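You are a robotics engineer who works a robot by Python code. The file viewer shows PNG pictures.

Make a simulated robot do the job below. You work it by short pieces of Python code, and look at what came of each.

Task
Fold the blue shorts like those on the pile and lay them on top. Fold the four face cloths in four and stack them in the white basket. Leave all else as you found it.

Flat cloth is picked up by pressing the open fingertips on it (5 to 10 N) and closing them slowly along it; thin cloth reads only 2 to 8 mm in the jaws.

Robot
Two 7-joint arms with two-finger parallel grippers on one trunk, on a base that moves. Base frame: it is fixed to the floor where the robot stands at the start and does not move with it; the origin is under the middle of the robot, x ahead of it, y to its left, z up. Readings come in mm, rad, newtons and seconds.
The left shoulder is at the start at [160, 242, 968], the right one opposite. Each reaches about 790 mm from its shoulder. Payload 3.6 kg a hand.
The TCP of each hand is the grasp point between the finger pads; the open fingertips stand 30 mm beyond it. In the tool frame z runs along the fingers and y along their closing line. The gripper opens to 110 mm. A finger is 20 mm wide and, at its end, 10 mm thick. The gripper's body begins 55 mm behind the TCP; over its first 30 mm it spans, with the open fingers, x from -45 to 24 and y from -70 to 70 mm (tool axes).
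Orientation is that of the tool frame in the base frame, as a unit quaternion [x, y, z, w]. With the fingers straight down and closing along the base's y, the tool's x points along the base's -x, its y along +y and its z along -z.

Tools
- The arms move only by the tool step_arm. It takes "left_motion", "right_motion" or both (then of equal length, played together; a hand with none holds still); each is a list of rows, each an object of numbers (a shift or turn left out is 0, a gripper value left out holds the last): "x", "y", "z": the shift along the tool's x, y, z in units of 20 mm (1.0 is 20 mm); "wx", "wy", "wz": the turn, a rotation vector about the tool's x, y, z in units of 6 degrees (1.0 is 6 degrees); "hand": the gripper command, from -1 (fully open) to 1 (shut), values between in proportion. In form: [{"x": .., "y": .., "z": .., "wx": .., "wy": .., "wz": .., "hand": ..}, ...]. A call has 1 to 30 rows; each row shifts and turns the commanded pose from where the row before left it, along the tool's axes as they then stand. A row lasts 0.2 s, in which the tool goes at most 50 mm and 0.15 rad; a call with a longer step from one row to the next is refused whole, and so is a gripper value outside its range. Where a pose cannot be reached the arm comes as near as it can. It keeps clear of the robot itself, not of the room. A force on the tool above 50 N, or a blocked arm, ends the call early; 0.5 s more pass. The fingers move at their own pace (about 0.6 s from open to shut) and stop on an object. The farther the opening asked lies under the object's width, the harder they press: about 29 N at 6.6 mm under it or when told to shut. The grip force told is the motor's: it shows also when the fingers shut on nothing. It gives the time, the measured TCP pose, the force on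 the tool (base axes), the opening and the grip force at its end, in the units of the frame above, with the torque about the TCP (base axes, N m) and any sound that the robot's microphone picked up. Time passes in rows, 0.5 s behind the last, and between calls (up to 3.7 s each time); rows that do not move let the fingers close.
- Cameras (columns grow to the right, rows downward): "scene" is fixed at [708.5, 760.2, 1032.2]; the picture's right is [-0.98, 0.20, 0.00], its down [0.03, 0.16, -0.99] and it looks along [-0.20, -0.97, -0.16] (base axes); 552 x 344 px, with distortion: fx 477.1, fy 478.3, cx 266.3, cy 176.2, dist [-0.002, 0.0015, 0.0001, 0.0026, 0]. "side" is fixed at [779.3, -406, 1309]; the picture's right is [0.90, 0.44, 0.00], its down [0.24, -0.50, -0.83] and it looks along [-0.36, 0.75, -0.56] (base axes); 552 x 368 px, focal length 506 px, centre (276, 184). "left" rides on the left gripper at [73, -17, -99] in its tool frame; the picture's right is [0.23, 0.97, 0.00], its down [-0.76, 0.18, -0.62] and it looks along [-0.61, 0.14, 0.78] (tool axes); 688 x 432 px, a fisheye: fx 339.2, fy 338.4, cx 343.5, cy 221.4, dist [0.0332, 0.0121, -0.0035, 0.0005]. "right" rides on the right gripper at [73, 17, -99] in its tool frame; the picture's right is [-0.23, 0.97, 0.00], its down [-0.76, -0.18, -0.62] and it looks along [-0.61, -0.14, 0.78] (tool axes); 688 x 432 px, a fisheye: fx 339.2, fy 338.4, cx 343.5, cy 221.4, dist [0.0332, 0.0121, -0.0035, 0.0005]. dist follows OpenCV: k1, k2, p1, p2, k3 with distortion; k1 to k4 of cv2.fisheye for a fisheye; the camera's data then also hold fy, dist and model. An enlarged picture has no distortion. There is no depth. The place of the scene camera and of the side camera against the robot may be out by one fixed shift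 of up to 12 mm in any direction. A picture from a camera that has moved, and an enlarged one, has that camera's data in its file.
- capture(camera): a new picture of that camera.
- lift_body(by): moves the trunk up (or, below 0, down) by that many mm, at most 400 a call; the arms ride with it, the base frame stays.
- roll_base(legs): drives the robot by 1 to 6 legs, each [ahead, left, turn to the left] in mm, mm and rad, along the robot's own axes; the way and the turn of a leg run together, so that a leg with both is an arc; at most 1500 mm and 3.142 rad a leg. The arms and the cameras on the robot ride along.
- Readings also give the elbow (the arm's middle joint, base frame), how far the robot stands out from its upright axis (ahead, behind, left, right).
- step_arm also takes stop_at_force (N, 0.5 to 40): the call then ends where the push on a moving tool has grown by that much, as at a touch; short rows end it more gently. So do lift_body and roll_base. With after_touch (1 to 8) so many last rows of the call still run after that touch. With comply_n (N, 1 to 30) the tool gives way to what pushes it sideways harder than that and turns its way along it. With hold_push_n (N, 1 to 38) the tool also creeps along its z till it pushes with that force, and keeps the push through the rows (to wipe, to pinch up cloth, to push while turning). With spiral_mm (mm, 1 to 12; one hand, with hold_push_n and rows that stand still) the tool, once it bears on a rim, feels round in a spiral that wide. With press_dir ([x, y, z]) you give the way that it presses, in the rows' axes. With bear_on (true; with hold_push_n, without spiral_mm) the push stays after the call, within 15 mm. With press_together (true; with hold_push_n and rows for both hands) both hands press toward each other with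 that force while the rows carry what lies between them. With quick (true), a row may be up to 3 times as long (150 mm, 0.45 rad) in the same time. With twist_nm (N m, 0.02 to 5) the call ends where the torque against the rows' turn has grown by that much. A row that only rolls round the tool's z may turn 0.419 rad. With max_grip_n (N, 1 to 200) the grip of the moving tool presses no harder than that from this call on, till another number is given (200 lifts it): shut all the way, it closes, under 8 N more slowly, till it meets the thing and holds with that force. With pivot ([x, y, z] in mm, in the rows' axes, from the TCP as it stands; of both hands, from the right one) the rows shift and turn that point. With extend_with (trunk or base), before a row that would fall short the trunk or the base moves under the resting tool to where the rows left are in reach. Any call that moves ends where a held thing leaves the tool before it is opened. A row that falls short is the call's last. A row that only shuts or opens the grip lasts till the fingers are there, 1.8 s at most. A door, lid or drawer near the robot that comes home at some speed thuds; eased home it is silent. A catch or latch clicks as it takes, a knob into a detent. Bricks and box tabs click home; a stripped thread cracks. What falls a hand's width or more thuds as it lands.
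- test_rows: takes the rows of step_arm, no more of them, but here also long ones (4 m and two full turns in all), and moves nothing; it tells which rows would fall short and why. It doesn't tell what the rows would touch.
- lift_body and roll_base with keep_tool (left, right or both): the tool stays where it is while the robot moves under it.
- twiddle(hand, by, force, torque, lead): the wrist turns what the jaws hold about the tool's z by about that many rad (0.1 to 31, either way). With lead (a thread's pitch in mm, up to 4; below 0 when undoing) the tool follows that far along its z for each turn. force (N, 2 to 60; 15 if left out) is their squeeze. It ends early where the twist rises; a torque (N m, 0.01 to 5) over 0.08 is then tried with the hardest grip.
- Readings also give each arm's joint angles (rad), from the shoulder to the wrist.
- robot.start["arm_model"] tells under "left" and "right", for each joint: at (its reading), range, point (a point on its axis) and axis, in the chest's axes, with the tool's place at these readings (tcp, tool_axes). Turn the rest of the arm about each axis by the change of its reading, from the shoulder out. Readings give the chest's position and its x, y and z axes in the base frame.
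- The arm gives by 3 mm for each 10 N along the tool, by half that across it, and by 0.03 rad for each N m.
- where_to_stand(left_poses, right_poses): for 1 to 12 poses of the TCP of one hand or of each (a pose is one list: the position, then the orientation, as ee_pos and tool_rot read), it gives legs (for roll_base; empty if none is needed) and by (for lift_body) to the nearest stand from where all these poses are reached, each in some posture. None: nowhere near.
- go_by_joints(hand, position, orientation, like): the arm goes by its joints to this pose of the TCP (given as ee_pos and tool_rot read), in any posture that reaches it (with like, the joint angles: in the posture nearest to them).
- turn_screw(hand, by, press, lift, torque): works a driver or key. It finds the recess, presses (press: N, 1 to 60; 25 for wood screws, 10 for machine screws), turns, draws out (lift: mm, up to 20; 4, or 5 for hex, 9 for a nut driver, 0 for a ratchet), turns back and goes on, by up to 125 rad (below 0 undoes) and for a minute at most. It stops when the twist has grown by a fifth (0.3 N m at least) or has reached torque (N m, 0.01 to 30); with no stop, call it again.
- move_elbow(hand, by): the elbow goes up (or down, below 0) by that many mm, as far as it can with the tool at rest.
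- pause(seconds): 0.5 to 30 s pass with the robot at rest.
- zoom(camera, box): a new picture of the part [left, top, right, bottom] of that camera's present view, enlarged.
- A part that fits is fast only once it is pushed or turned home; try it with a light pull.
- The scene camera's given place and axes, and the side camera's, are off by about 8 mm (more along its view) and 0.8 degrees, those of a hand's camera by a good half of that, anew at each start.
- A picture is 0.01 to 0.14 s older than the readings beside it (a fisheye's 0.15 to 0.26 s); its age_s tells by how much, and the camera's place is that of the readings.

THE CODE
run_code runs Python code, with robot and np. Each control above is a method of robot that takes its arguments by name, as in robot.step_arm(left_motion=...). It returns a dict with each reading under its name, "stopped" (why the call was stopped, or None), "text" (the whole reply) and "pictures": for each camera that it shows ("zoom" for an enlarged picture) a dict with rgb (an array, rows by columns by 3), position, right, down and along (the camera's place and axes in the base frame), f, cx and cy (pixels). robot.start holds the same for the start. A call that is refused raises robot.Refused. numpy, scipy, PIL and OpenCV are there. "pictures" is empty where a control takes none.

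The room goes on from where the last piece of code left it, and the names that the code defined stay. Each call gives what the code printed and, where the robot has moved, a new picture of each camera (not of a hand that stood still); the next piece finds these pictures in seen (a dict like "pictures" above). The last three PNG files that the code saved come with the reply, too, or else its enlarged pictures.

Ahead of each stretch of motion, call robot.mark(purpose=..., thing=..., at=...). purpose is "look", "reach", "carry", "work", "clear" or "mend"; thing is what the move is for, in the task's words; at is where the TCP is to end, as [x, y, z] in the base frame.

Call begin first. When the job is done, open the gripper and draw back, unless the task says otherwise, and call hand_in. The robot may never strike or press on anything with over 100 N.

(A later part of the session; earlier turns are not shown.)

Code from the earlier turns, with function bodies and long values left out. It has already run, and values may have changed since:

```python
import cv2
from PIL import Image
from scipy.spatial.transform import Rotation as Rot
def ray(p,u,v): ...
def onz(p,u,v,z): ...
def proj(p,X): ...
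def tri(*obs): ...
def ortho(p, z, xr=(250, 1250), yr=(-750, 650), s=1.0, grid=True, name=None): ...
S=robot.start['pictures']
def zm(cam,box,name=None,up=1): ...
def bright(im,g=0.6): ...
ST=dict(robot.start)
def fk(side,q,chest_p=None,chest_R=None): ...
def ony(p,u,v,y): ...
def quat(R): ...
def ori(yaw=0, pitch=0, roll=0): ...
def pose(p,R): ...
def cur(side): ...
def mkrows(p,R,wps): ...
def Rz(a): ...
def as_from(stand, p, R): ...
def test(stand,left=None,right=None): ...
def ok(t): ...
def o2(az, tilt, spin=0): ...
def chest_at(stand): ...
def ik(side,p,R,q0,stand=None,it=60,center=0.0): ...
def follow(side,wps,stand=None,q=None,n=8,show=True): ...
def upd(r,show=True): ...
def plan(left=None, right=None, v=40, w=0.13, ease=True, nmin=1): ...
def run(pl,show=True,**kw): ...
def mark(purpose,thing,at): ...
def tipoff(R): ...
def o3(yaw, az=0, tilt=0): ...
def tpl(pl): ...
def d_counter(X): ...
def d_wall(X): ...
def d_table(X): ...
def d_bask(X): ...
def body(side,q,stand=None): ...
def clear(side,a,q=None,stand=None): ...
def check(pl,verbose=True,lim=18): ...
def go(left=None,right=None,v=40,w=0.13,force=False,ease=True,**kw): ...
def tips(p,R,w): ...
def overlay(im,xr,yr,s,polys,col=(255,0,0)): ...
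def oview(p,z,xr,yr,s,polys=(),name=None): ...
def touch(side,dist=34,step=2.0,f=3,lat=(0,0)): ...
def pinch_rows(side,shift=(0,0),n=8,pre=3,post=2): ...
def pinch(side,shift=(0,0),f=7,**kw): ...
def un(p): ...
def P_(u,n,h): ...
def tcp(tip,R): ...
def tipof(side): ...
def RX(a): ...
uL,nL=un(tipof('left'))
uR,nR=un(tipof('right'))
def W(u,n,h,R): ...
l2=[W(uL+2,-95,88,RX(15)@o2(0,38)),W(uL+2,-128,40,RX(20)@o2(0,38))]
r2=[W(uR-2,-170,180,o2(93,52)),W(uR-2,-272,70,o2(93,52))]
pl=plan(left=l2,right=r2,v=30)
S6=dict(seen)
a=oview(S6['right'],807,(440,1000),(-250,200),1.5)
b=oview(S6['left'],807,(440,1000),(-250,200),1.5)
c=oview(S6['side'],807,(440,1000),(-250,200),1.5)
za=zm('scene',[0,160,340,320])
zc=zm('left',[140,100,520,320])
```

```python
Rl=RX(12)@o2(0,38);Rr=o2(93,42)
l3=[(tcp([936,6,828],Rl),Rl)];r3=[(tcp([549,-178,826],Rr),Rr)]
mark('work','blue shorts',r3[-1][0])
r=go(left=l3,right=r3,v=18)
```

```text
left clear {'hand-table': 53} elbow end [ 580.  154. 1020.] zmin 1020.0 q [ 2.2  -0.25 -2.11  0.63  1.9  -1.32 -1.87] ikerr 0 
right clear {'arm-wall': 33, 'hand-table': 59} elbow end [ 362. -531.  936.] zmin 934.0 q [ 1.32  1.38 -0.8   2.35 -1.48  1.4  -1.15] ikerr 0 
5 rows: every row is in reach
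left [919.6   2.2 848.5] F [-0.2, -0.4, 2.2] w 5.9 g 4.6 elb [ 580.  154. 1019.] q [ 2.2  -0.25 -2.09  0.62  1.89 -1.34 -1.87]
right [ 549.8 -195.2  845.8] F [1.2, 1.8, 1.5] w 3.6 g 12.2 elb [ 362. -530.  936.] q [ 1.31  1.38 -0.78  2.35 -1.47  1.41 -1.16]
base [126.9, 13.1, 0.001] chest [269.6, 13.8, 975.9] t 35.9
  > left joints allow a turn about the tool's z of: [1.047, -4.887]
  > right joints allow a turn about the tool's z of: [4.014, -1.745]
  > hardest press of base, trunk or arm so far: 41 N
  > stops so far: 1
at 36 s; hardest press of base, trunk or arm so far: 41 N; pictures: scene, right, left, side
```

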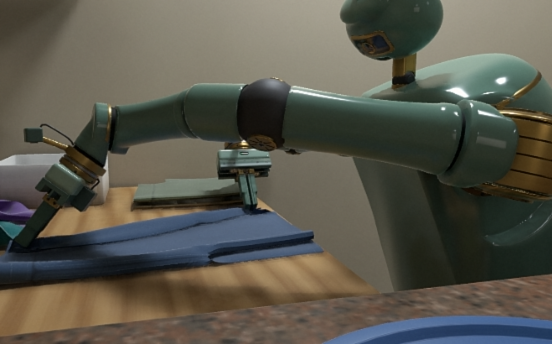

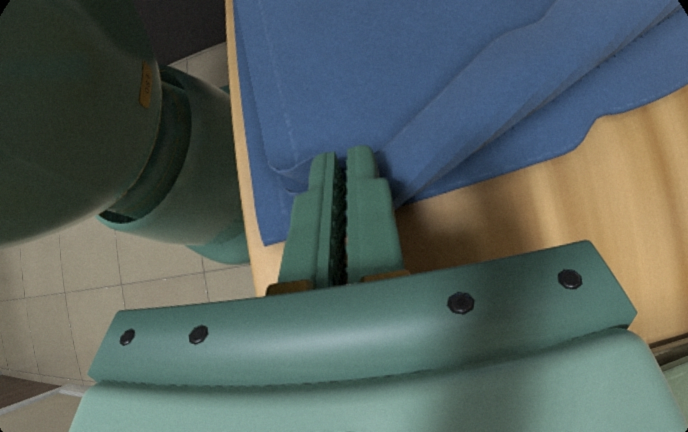

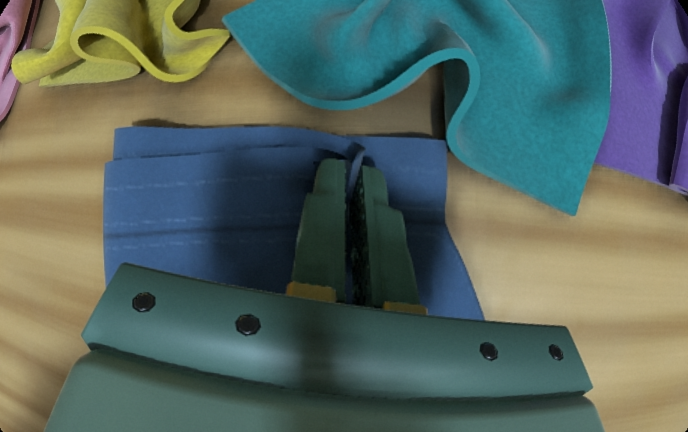

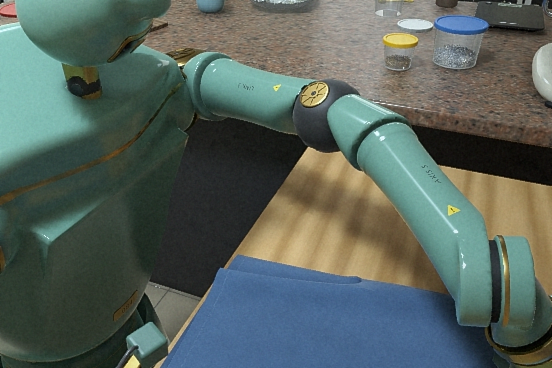

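```python
pL,RL=cur('left');pR,RR=cur('right')
l4=[(pL+[0,-2,3],RL,45),(pL+[-4,-14,16],RX(6)@o2(0,38),90),(pL+[-25,0,70],o2(0,35),90),([830,70,990],o2(0,25),60)]
r4=[(pR+[0,-2,3],RR,35),(pR+[0,-16,14],o2(93,38),60),(pR+[15,-22,70],o2(80,28),60),([620,-230,1010],o2(30,12),60)]
pl=plan(left=l4,right=r4,v=30);check(pl)
```

```text
left clear {'hand-table': 65} elbow end [ 554.  281. 1133.] zmin 1023.0 q [ 2.56  0.17 -1.91  1.16  2.31 -1.61 -1.73] ikerr 0 
right clear {'arm-wall': 33, 'hand-table': 69} elbow end [ 479. -466. 1036.] zmin 940.0 q [ 2.24  0.94 -1.09  1.99 -2.25  2.54 -0.38] ikerr 0 
12 rows: every row is in reach
at 36 s; hardest press of base, trunk or arm so far: 41 N; pictures: scene, side
```

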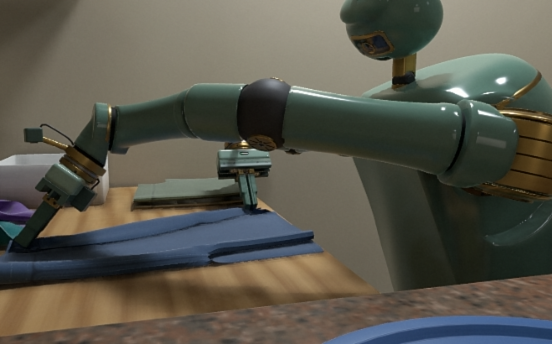

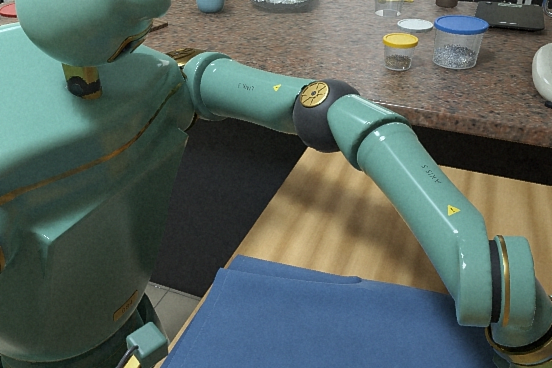

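```python
_plan=plan
def plan(left=None,right=None,v=40,w=0.13,ease=True,nmin=1,after=None):
    # after: an earlier plan that this one continues
    if after is None: return _plan(left,right,v,w,ease,nmin)
    keep=dict(ST)
    try:
        for s,a in after.items():
            ST[s+'_ee_pos']=a[-1][0];ST[s+'_tool_rot']=quat(a[-1][1])
            ws=[x[2] for x in a if len(x)>2 and x[2] is not None]
            if ws: ST[s+'_width']=ws[-1]
        pl=_plan(left,right,v,w,ease,nmin)
    finally:
        ST.update(keep)
    return {s:list(after[s])+pl[s] for s in after}
pre={'left':[(pL,RL,25),(pL+[0,-2,2],RL,50),(pL+[0,-6,6],RX(10)@o2(0,38),75),(pL+[-3,-12,12],RX(7)@o2(0,38),90)],
     'right':[(pR,RR,20),(pR+[0,-2,1],RR,40),(pR+[0,-8,4],RR,60),(pR+[0,-15,9],o2(93,40),None)]}
l4=[(pL+[-20,-14,60],o2(0,35),90),([850,55,1000],o2(0,25),60)]
r4=[(pR+[12,-24,65],o2(80,30),60),([660,-240,1030],o2(10,24),60)]
pl=plan(left=l4,right=r4,v=35,after=pre)
assert check(pl)
mark('clear','blue shorts',r4[-1][0])
r=run(pl)
```

```text
left clear {'hand-table': 54} elbow end [ 561.  249. 1122.] zmin 1018.0 q [ 2.51  0.07 -1.87  0.95  2.33 -1.68 -1.79] ikerr 0 
right clear {'arm-wall': 31, 'hand-table': 59} elbow end [ 480. -465. 1036.] zmin 935.0 q [ 2.24  0.94 -1.06  1.97 -2.4   2.45 -0.06] ikerr 0 
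17 rows: every row is in reach
left [851.5  55.5 998.9] F [0.2, -0.4, -0.2] w 59.6 g 0.2 elb [ 563.  252. 1118.] q [ 2.5   0.08 -1.83  0.96  2.3  -1.7  -1.78]
right [ 660.  -239.5 1030.2] F [-0.3, -0.1, 0.1] w 59.6 g 0.0 elb [ 477. -467. 1040.] q [ 2.28  0.95 -1.1   1.98 -2.36  2.41 -0.03]
base [126.9, 13.1, 0.001] chest [270.6, 13.6, 974.8] t 40.2
  > left joints allow a turn about the tool's z of: [1.396, -5.061]
  > right joints allow a turn about the tool's z of: [3.316, -3.142]
  > hardest press of base, trunk or arm so far: 41 N
  > stops so far: 1
at 40 s; hardest press of base, trunk or arm so far: 41 N; pictures: scene, right, left, side
```

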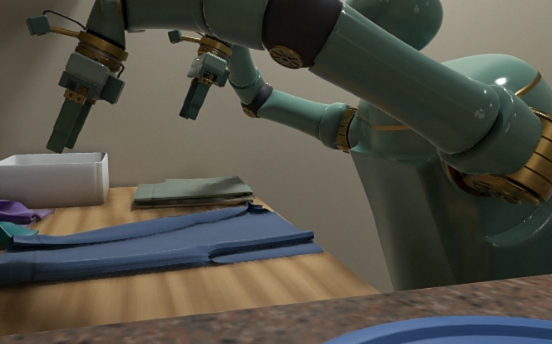

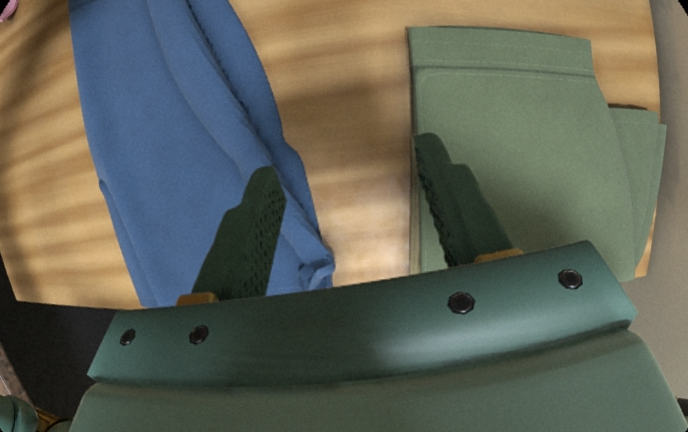

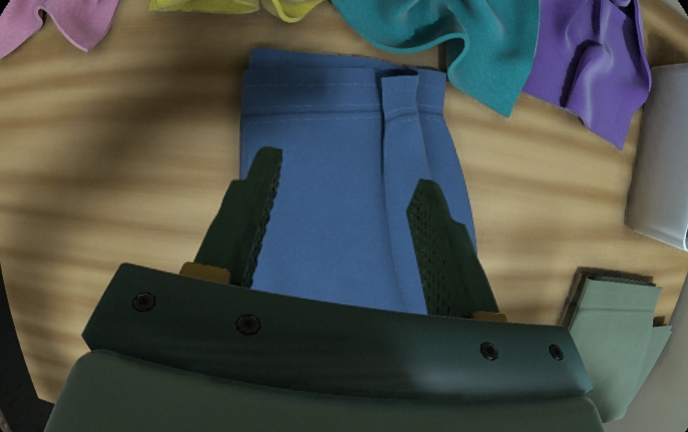

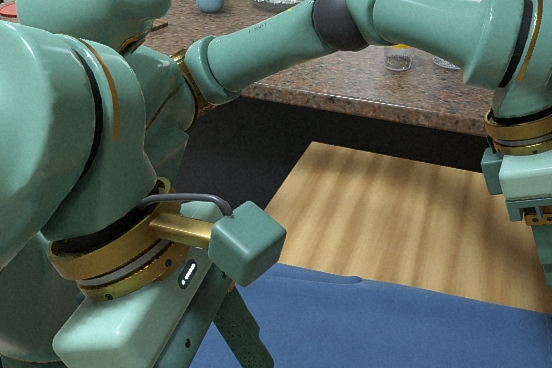

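```python
S7=dict(seen)
a=oview(S7['right'],810,(440,1000),(-300,200),1.6)
b=oview(S7['left'],810,(440,1000),(-300,200),1.6)
Image.fromarray(np.hstack([a,b])).save('d1.png')
oview(S7['right'],828,(480,850),(-650,-230),2.4,name='d2.png')
za=zm('scene',[0,185,330,305]);zb=zm('right',[230,170,370,310]);zc=zm('left',[330,30,480,180])
A=cv2.resize(bright(za['rgb'],.6),(1376,500),interpolation=cv2.INTER_CUBIC)
Image.fromarray(np.vstack([A,np.hstack([bright(zb['rgb'],.7),bright(zc['rgb'],.7)])])).save('d3.png')
```

```text
at 40 s; hardest press of base, trunk or arm so far: 41 N; pictures: d1.png, d2.png, d3.png
```

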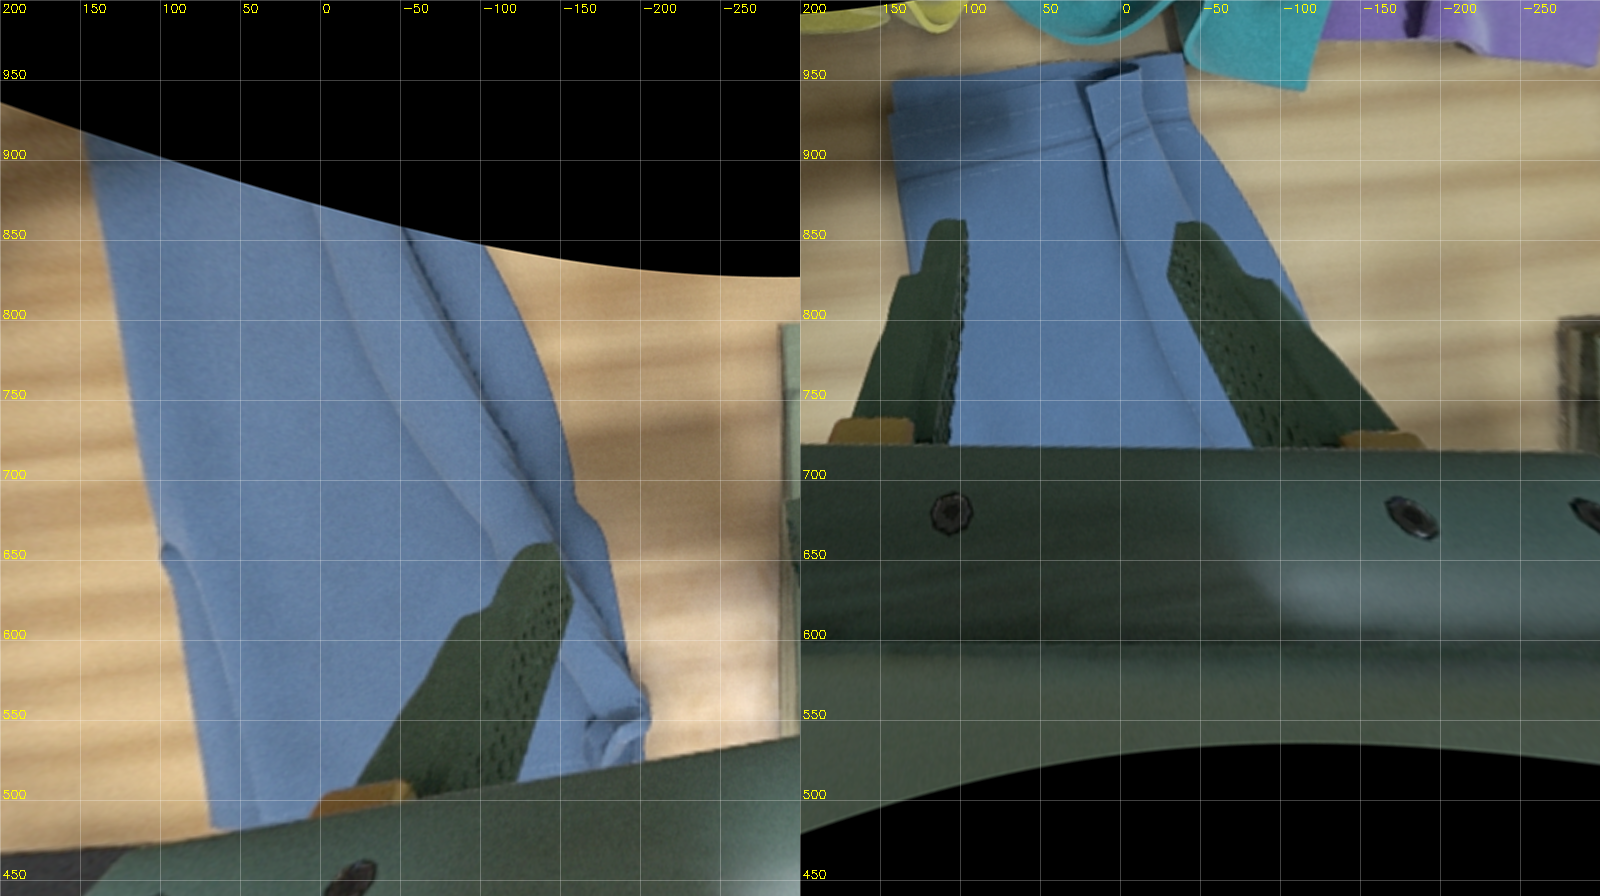

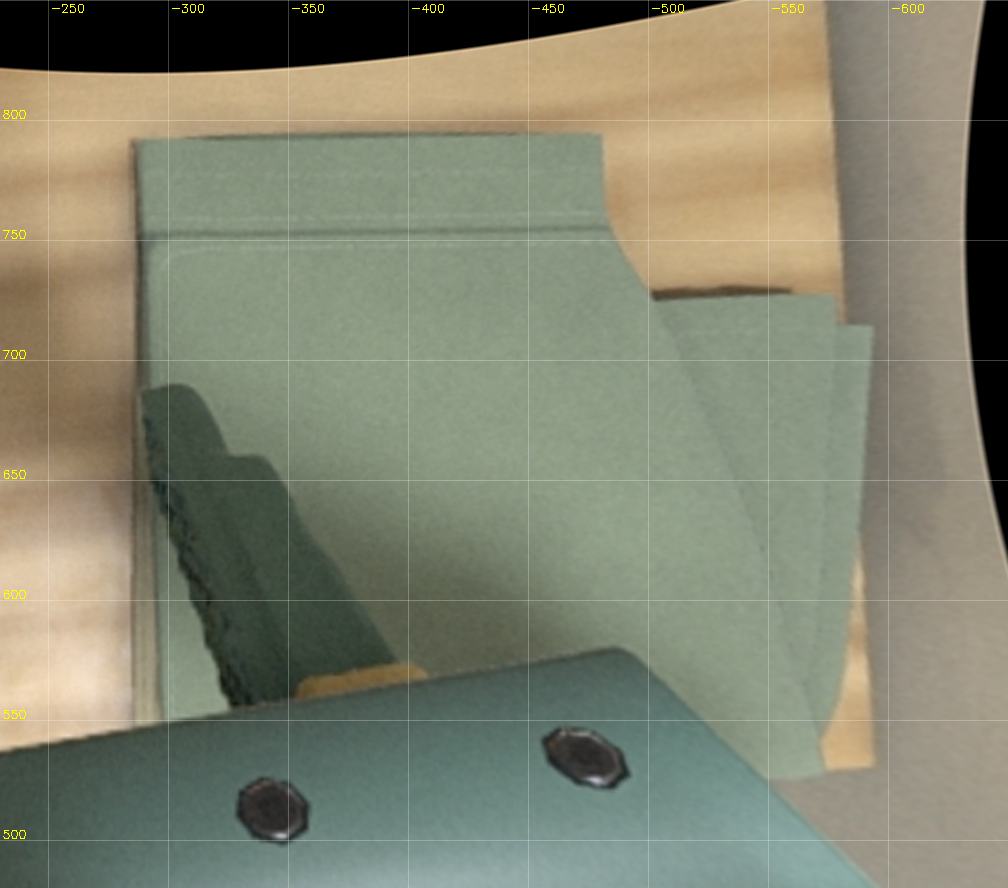

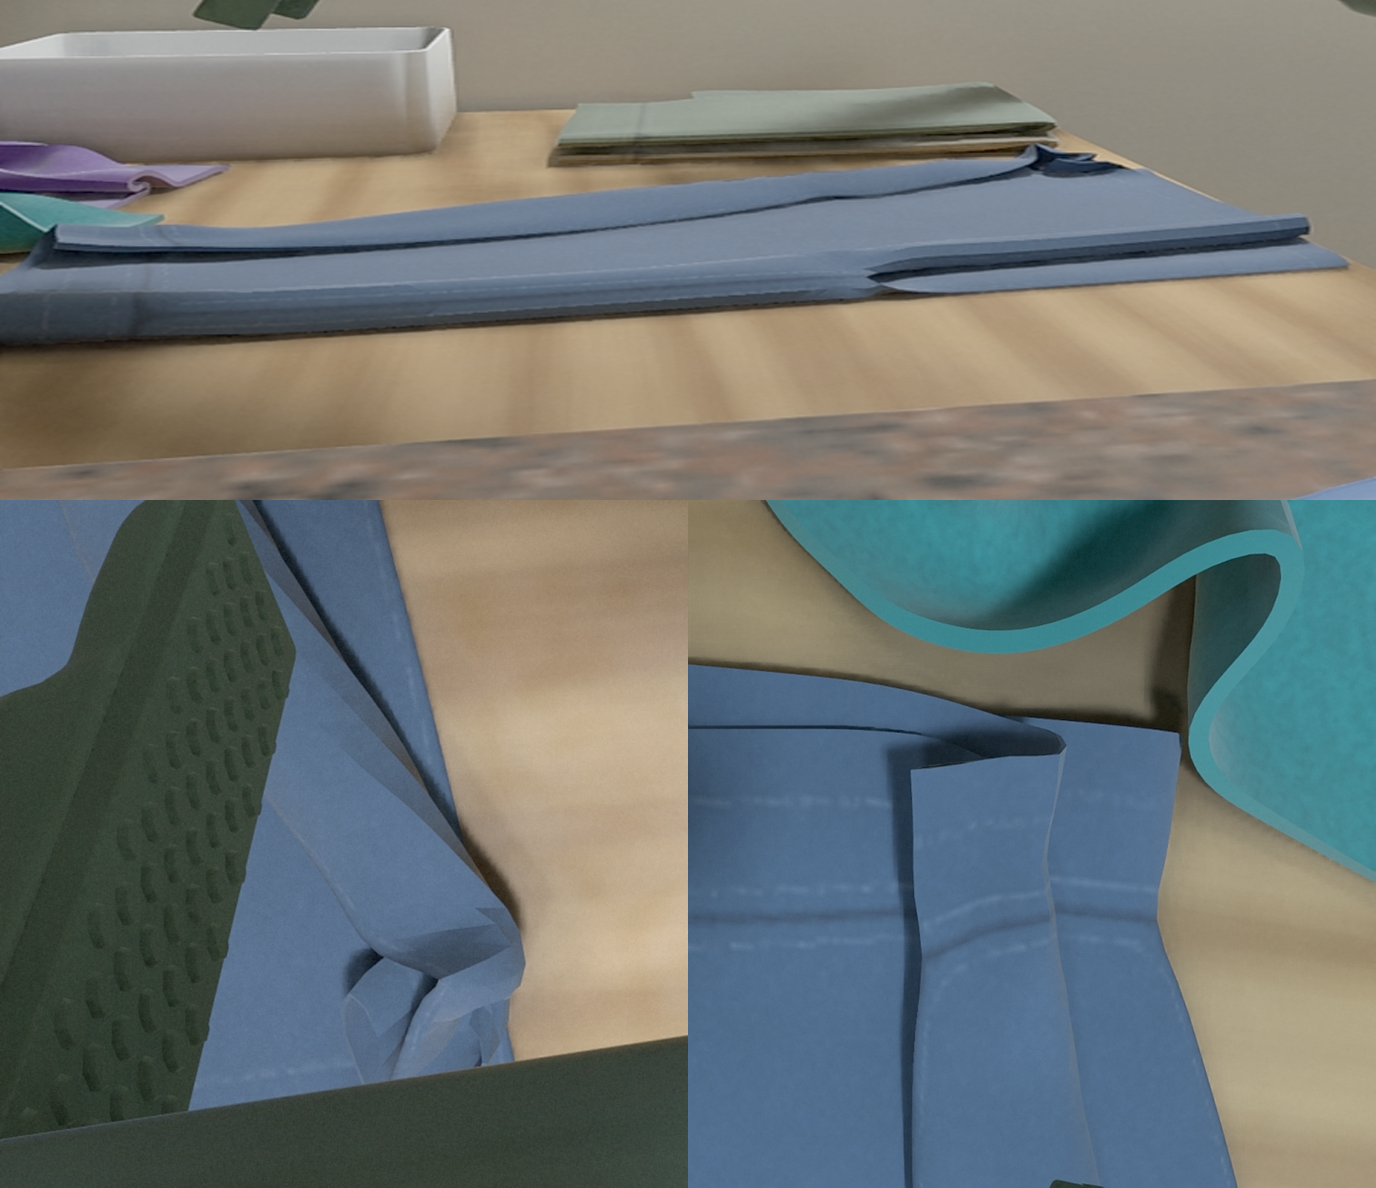

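```python
CORR={'left':(3,9),'right':(5.5,1.5)}
def fix(p,side):
    q=dict(p);c=CORR[side];b=S[side]
    # shift found from the fingertips in the picture, carried in the tool's axes
    R0=Rot.from_quat(robot.start[side+'_tool_rot']).as_matrix()
    d=R0.T@(-(c[0]*b['right']+c[1]*b['down'])*150/339)
    q['position']=p['position']+cur(side)[1]@d;return q
def snap():
    out={}
    for c in('scene','side','left','right'):
        p=robot.capture(camera=c)['pictures'][c]
        out[c]=fix(p,c) if c in CORR else p
    return out
def zf(cam,box):
    p=zm(cam,box);return fix(p,cam) if cam in CORR else p
S7=snap()
za=zf('scene',[0,205,110,285]);zb=zf('scene',[200,190,330,270]);zc=zf('left',[330,30,480,180]);zr=zf('right',[60,0,380,320])
print(za['rgb'].shape,zb['rgb'].shape,zr['rgb'].shape)
Image.fromarray(np.vstack([cv2.resize(bright(za['rgb'],.6),None,fx=2,fy=2,interpolation=cv2.INTER_CUBIC)[:, :946],cv2.resize(bright(zb['rgb'],.6),None,fx=2,fy=2,interpolation=cv2.INTER_CUBIC)[:, :946]])).save('e1.png')
Image.fromarray(cv2.resize(bright(zr['rgb'],.6),None,fx=1.5,fy=1.5,interpolation=cv2.INTER_CUBIC)).save('e2.png')
```

```text
(347, 552, 3) (347, 552, 3) (688, 688, 3)
at 40 s; hardest press of base, trunk or arm so far: 41 N; pictures: e1.png, e2.png
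```

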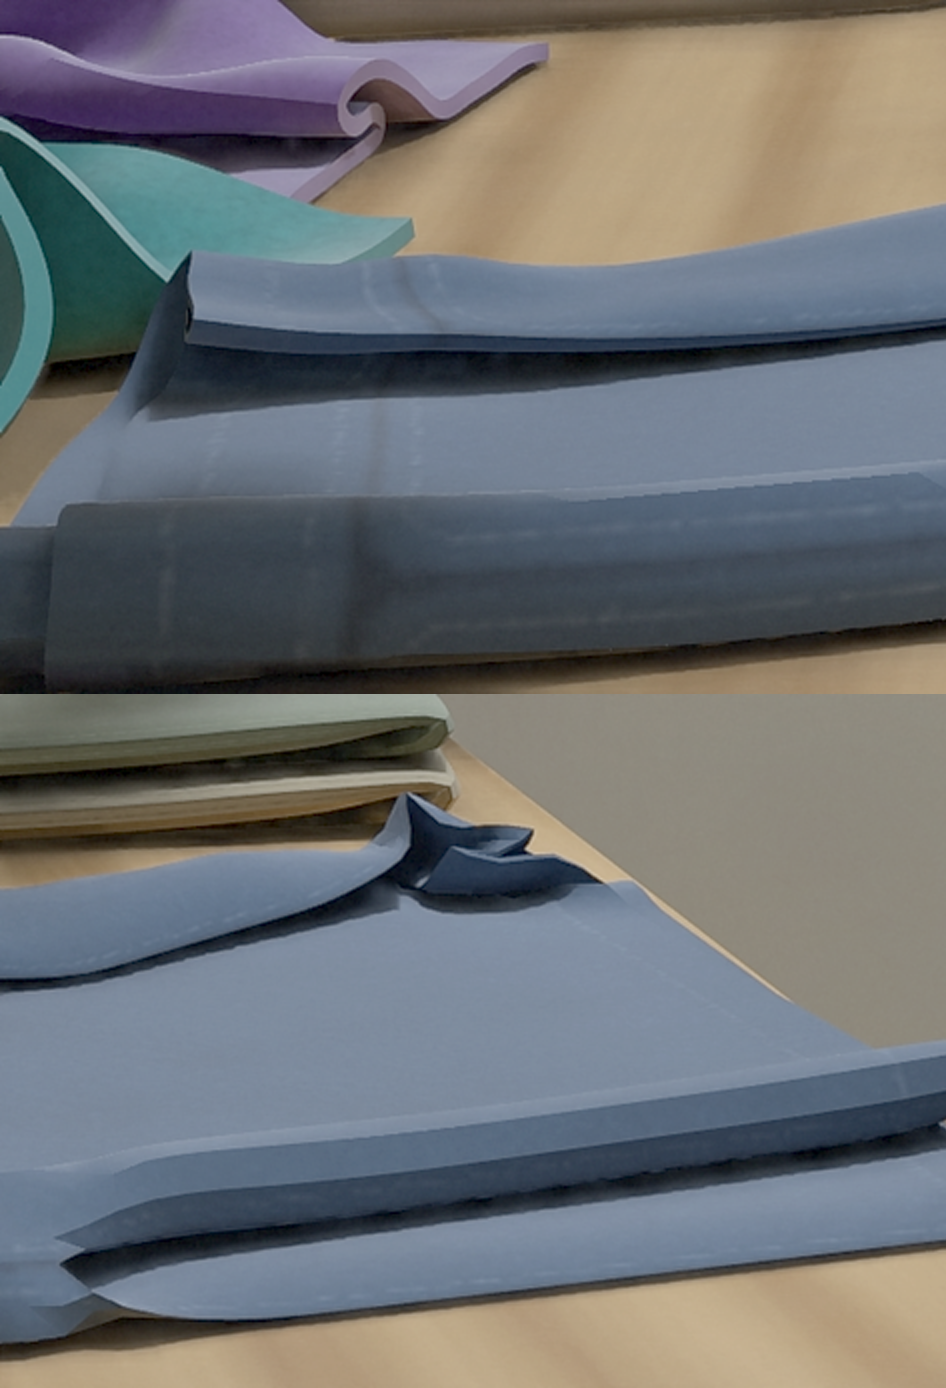

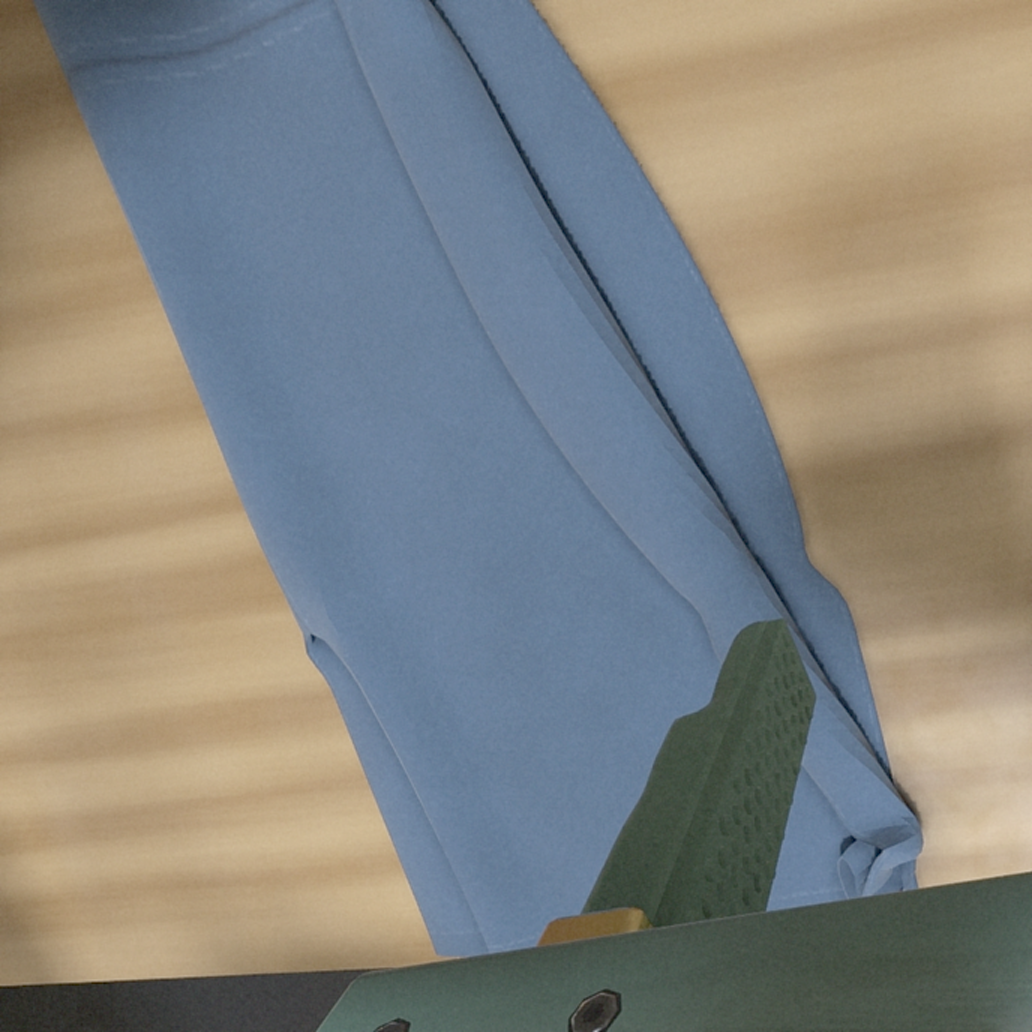

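```python
Sc=S7['scene']
for uv in [(352,150),(362,190),(375,230),(388,270)]:
    print(uv,ony(Sc,*uv,13).round(),ony(Sc,*uv,90).round())
def hz(p,u,v,xy):
    o,d=ray(p,u,v);t=((np.array(xy)-o[:2])@d[:2])/(d[:2]@d[:2]);return (o+t*d).round(1)
print('flap corner',tri((za,189/2,340/2),(zc,912-688,769-500)))
print('crease top',tri((za,191/2,252/2),(zc,1064-688,748-500)))
print('teal corner',tri((za,413/2,220/2),(S7['left'],510,117)))
print('hem peak',tri((zb,408/2,(793-694)/2),(zr,920/1.5,832/1.5)))
print('crotch',tri((zb,62/2,(1262-694)/2),(zr,311/1.5,637/1.5)))
def two(a,b,z,cam=-90,tilt=0,az=None):
    # hand whose two open fingertips stand at a and b
    a=np.array(a,float);b=np.array(b,float);d=a-b;ang=np.degrees(np.arctan2(d[1],d[0]))
    R=o3(ang+cam,ang+(cam if az is None else az),tilt);c=np.r_[(a+b)/2,z]
    return c+tipoff(R),R,np.linalg.norm(d)-10
st=(182,13,0)
A=two((905,108),(795,92),808,cam=90,tilt=25,az=-90)
B0=two((905,36),(790,4),808,cam=-90);B1=two((925,-68),(825,-134),808,cam=-90)
print(A[0],B0[0],B1[0])
q=follow('left',[(A[0]+[0,0,50],A[1]),A],st);q=follow('right',[(B0[0]+[0,0,60],B0[1]),B0,B1],st)
print(test(st,left=[(A[0]+[0,0,50],A[1]),A,A],right=[(B0[0]+[0,0,60],B0[1]),B0,B1]))
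```

```text
(352, 150) [411.  13. 947.] [442.  90. 955.]
(362, 190) [391.  13. 878.] [424.  90. 894.]
(375, 230) [365.  13. 807.] [400.  90. 830.]
(388, 270) [337.  13. 732.] [375.  90. 763.]
flap corner (array([943.1,  24. , 820.5]), [3.4, 3.4])
crease top (array([951.9,  -6.5, 827.9]), [4.2, 4.2])
teal corner (array([ 945.5, -121.3,  801. ]), [4.2, 4.2])
hem peak (array([ 554.7, -204.7,  818.6]), [3.6, 3.6])
crotch (array([659.9,  99.5, 808.5]), [0.7, 0.7])
[849.47958981 103.57782007 839.41541623] [847.5  20.  838. ] [ 875. -101.  838.]
left [849. 104. 889.] [ 2.47  0.43 -2.09  1.33  2.74 -1.27 -0.42] err 0.0 0.0 elbow [ 611.  360. 1093.] wrist [ 838.  183. 1062.]
left [849. 104. 839.] [ 2.39  0.44 -2.11  1.38  2.65 -1.15 -0.46] err 0.0 0.0 elbow [ 619.  363. 1072.] wrist [ 838.  183. 1012.]
right [848.  20. 898.] [ 2.03 -0.11 -1.11  0.8  -2.84  2.49  1.18] err 0.0 0.0 elbow [ 649. -169.  996.] wrist [ 848.   20. 1088.]
right [848.  20. 838.] [ 1.88 -0.08 -1.1   0.9  -2.86  2.4   1.28] err 0.0 0.0 elbow [ 652. -179.  952.] wrist [ 848.   20. 1028.]
right [ 875. -101.  838.] [ 1.89  0.22 -1.16  1.03 -2.74  2.37  0.85] err 0.0 0.0 elbow [ 653. -271.  953.] wrist [ 875. -101. 1028.]
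every row is in reach
at 40 s; hardest press of base, trunk or arm so far: 41 N; pictures: scene, side
```

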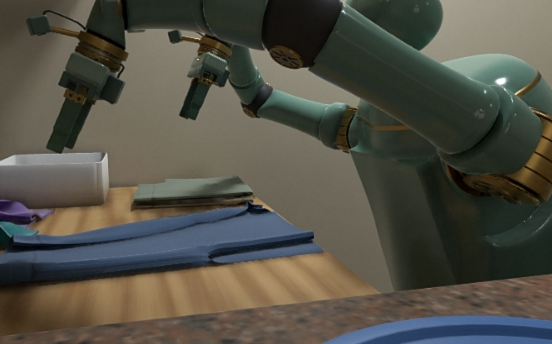

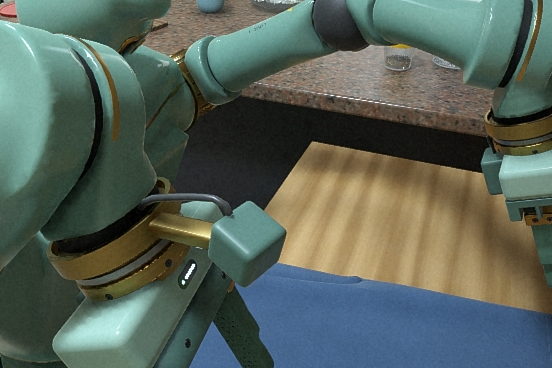

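```python
mark('mend','blue shorts',B0[0])
r=upd(robot.roll_base(legs=[[55,0,0]]),False)
A=two((905,108),(795,92),826,cam=90,tilt=25,az=-90)
B0=two((905,38),(790,6),820,cam=-90)
r=go(left=[(A[0]+[0,25,60],A[1],A[2]),A],right=[([790,-90,930],o3(-45,20,10),100),(B0[0]+[0,0,30],B0[1],B0[2]),B0][::2] if False else [([815,-40,915],o3(-55,20,8),100),B0])
```

```text
left clear {} elbow end [ 615.  360. 1084.] zmin 1084.0 q [ 2.44  0.42 -2.14  1.36  2.71 -1.18 -0.47] ikerr 0 
right clear {} elbow end [ 651. -175.  961.] zmin 961.0 q [ 1.91 -0.09 -1.1   0.87 -2.86  2.41  1.26] ikerr 0 
19 rows: every row is in reach
left [849.2 103.5 857.5] F [0.1, -0.8, 1.0] w 100.8 g 0.1 elb [ 622.  377. 1045.] q [ 2.27  0.49 -1.85  1.37  2.5  -1.34 -0.29]
right [847.5  21.8 849. ] F [-0.6, 0.0, 0.0] w 109.5 g 0.1 elb [ 652. -185.  988.] q [ 2.02 -0.05 -1.36  0.87 -2.45  2.2   1.44]
base [180.8, 14.7, -0.004] chest [325.3, 13.6, 975.1] t 46.3
  > left joints allow a turn about the tool's z of: [3.142, -2.618]
  > right joints allow a turn about the tool's z of: [1.745, -4.538]
  > hardest press of base, trunk or arm so far: 41 N
  > stops so far: 1
at 46 s; hardest press of base, trunk or arm so far: 41 N; pictures: scene, right, left, side
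```

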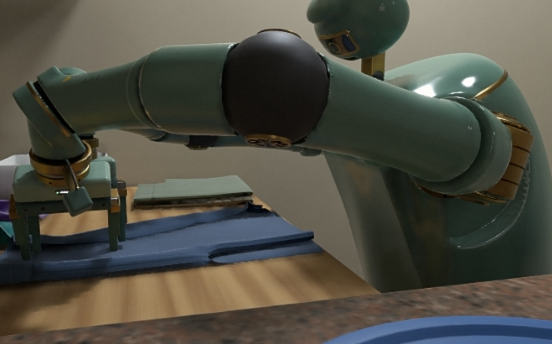

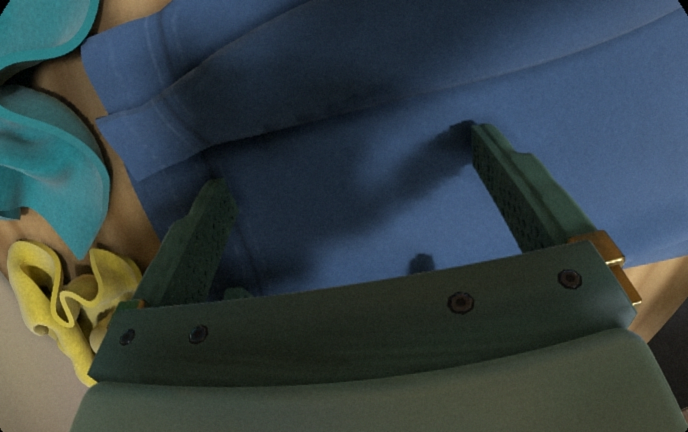

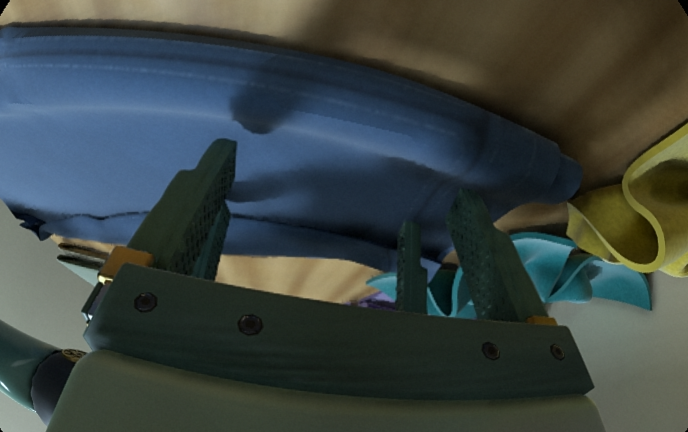

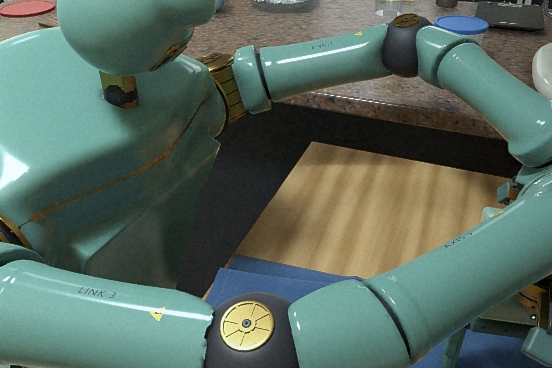

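```python
mark('mend','blue shorts',A[0]-[0,0,16])
r=touch('left',dist=28,step=2.5,f=10)
p,R=cur('right')
B1=two((925,-68),(825,-134),p[2]-30,cam=-90)
pl=plan(right=[B1[:2]],v=14,w=.06,ease=True)
pl['right']=[(p,R)]*4+pl['right']
assert check({'right':[(x[0]-[0,0,10],x[1]) for x in pl['right']]})
mark('mend','blue shorts',B1[0]-[0,0,10])
r=run(pl,hold_push_n=2.5)
```

```text
STOPPED: stopped in row 11 (left hand): the force on the tool changed by as much as was asked; the commanded pose now lies on the row's line, as far along as the tool got
left [849.8 104.3 839.2] F [-0.5, -0.1, 4.3] w 100.8 g 0.1 elb [ 624.  379. 1033.] q [ 2.24  0.5  -1.85  1.38  2.45 -1.31 -0.3 ]
right [847.2  21.6 849.3] F [-0.1, 0.1, -0.2] w 109.5 g 0.0 elb [ 652. -185.  988.] q [ 2.02 -0.05 -1.36  0.87 -2.45  2.2   1.44]
base [180.8, 14.7, -0.004] chest [325.0, 13.5, 975.0] t 49.0
  > left joints allow a turn about the tool's z of: [3.142, -3.491]
  > hardest press of base, trunk or arm so far: 41 N
  > stops so far: 1
  > stopped in row 11 (left hand): the force on the tool changed by as much as was asked; the commanded pose now lies on the row's line, as far along as the tool got
tip at [850.5 100.7 807.8]
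right clear {} elbow end [ 651. -278.  984.] zmin 981.0 q [ 2.02  0.25 -1.41  1.02 -2.37  2.15  1.01] ikerr 0 
14 rows: every row is in reach
left [849.4 104.  839.2] F [0.7, -0.4, 4.0] w 100.8 g 0.0 elb [ 624.  379. 1034.] q [ 2.24  0.5  -1.85  1.38  2.45 -1.31 -0.3 ]
right [ 875.  -100.5  838.6] F [-0.4, 0.2, 0.4] w 109.5 g 0.1 elb [ 651. -279.  986.] q [ 2.02  0.25 -1.43  1.03 -2.35  2.14  1.03]
base [180.9, 14.7, -0.004] chest [325.0, 13.6, 975.1] t 52.3
  > right joints allow a turn about the tool's z of: [2.094, -4.189]
  > hardest press of base, trunk or arm so far: 41 N
  > stops so far: 1
at 52 s; hardest press of base, trunk or arm so far: 41 N; pictures: scene, right, left, side
```

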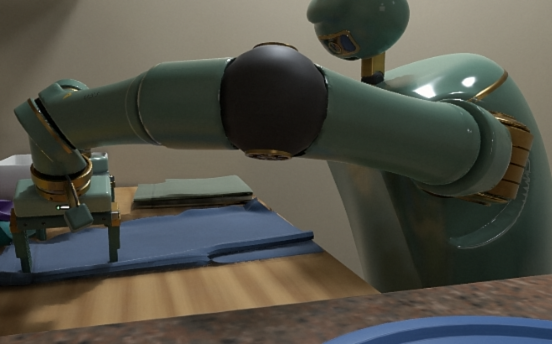

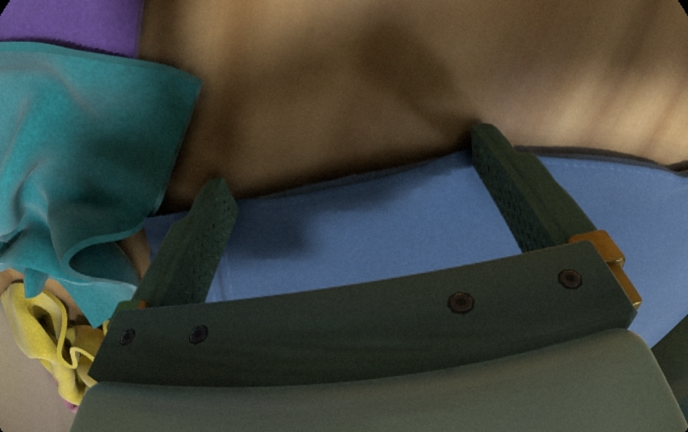

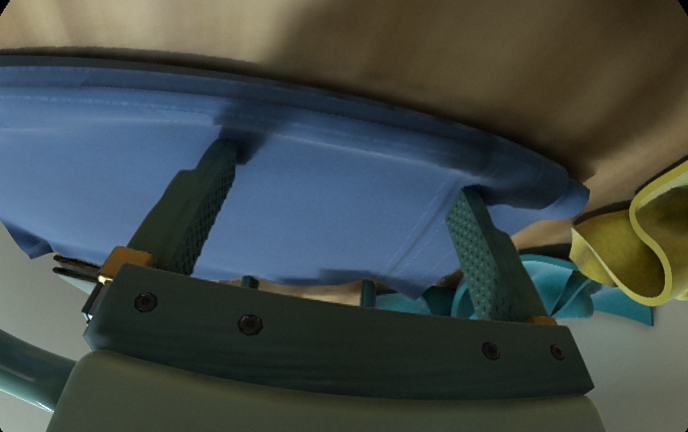

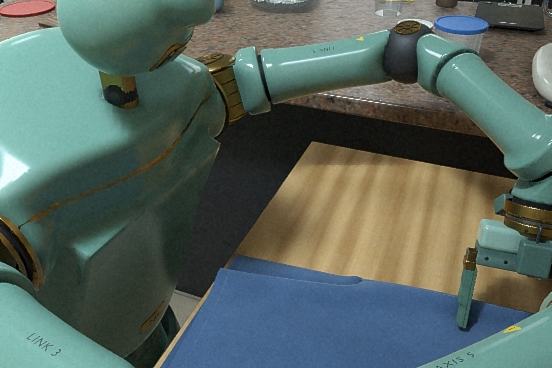

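```python
S8=snap()
za=zf('scene',[120,180,330,290]);zb=zf('scene',[220,190,300,240]);zc=zf('left',[0,170,130,290])
up=lambda z,k=2,g=.6: cv2.resize(bright(z['rgb'],g),None,fx=k,fy=k,interpolation=cv2.INTER_CUBIC)
Image.fromarray(np.vstack([up(za),up(zb)])).save('f1.png')
Image.fromarray(up(zc,1)).save('f2.png')
a=oview(S8['right'],808,(440,1000),(-300,200),1.6)
b=oview(S8['side'],808,(440,1000),(-300,200),1.6)
Image.fromarray(np.hstack([a,b])).save('f3.png')
```

```text
at 52 s; hardest press of base, trunk or arm so far: 41 N; pictures: f1.png, f2.png, f3.png
```

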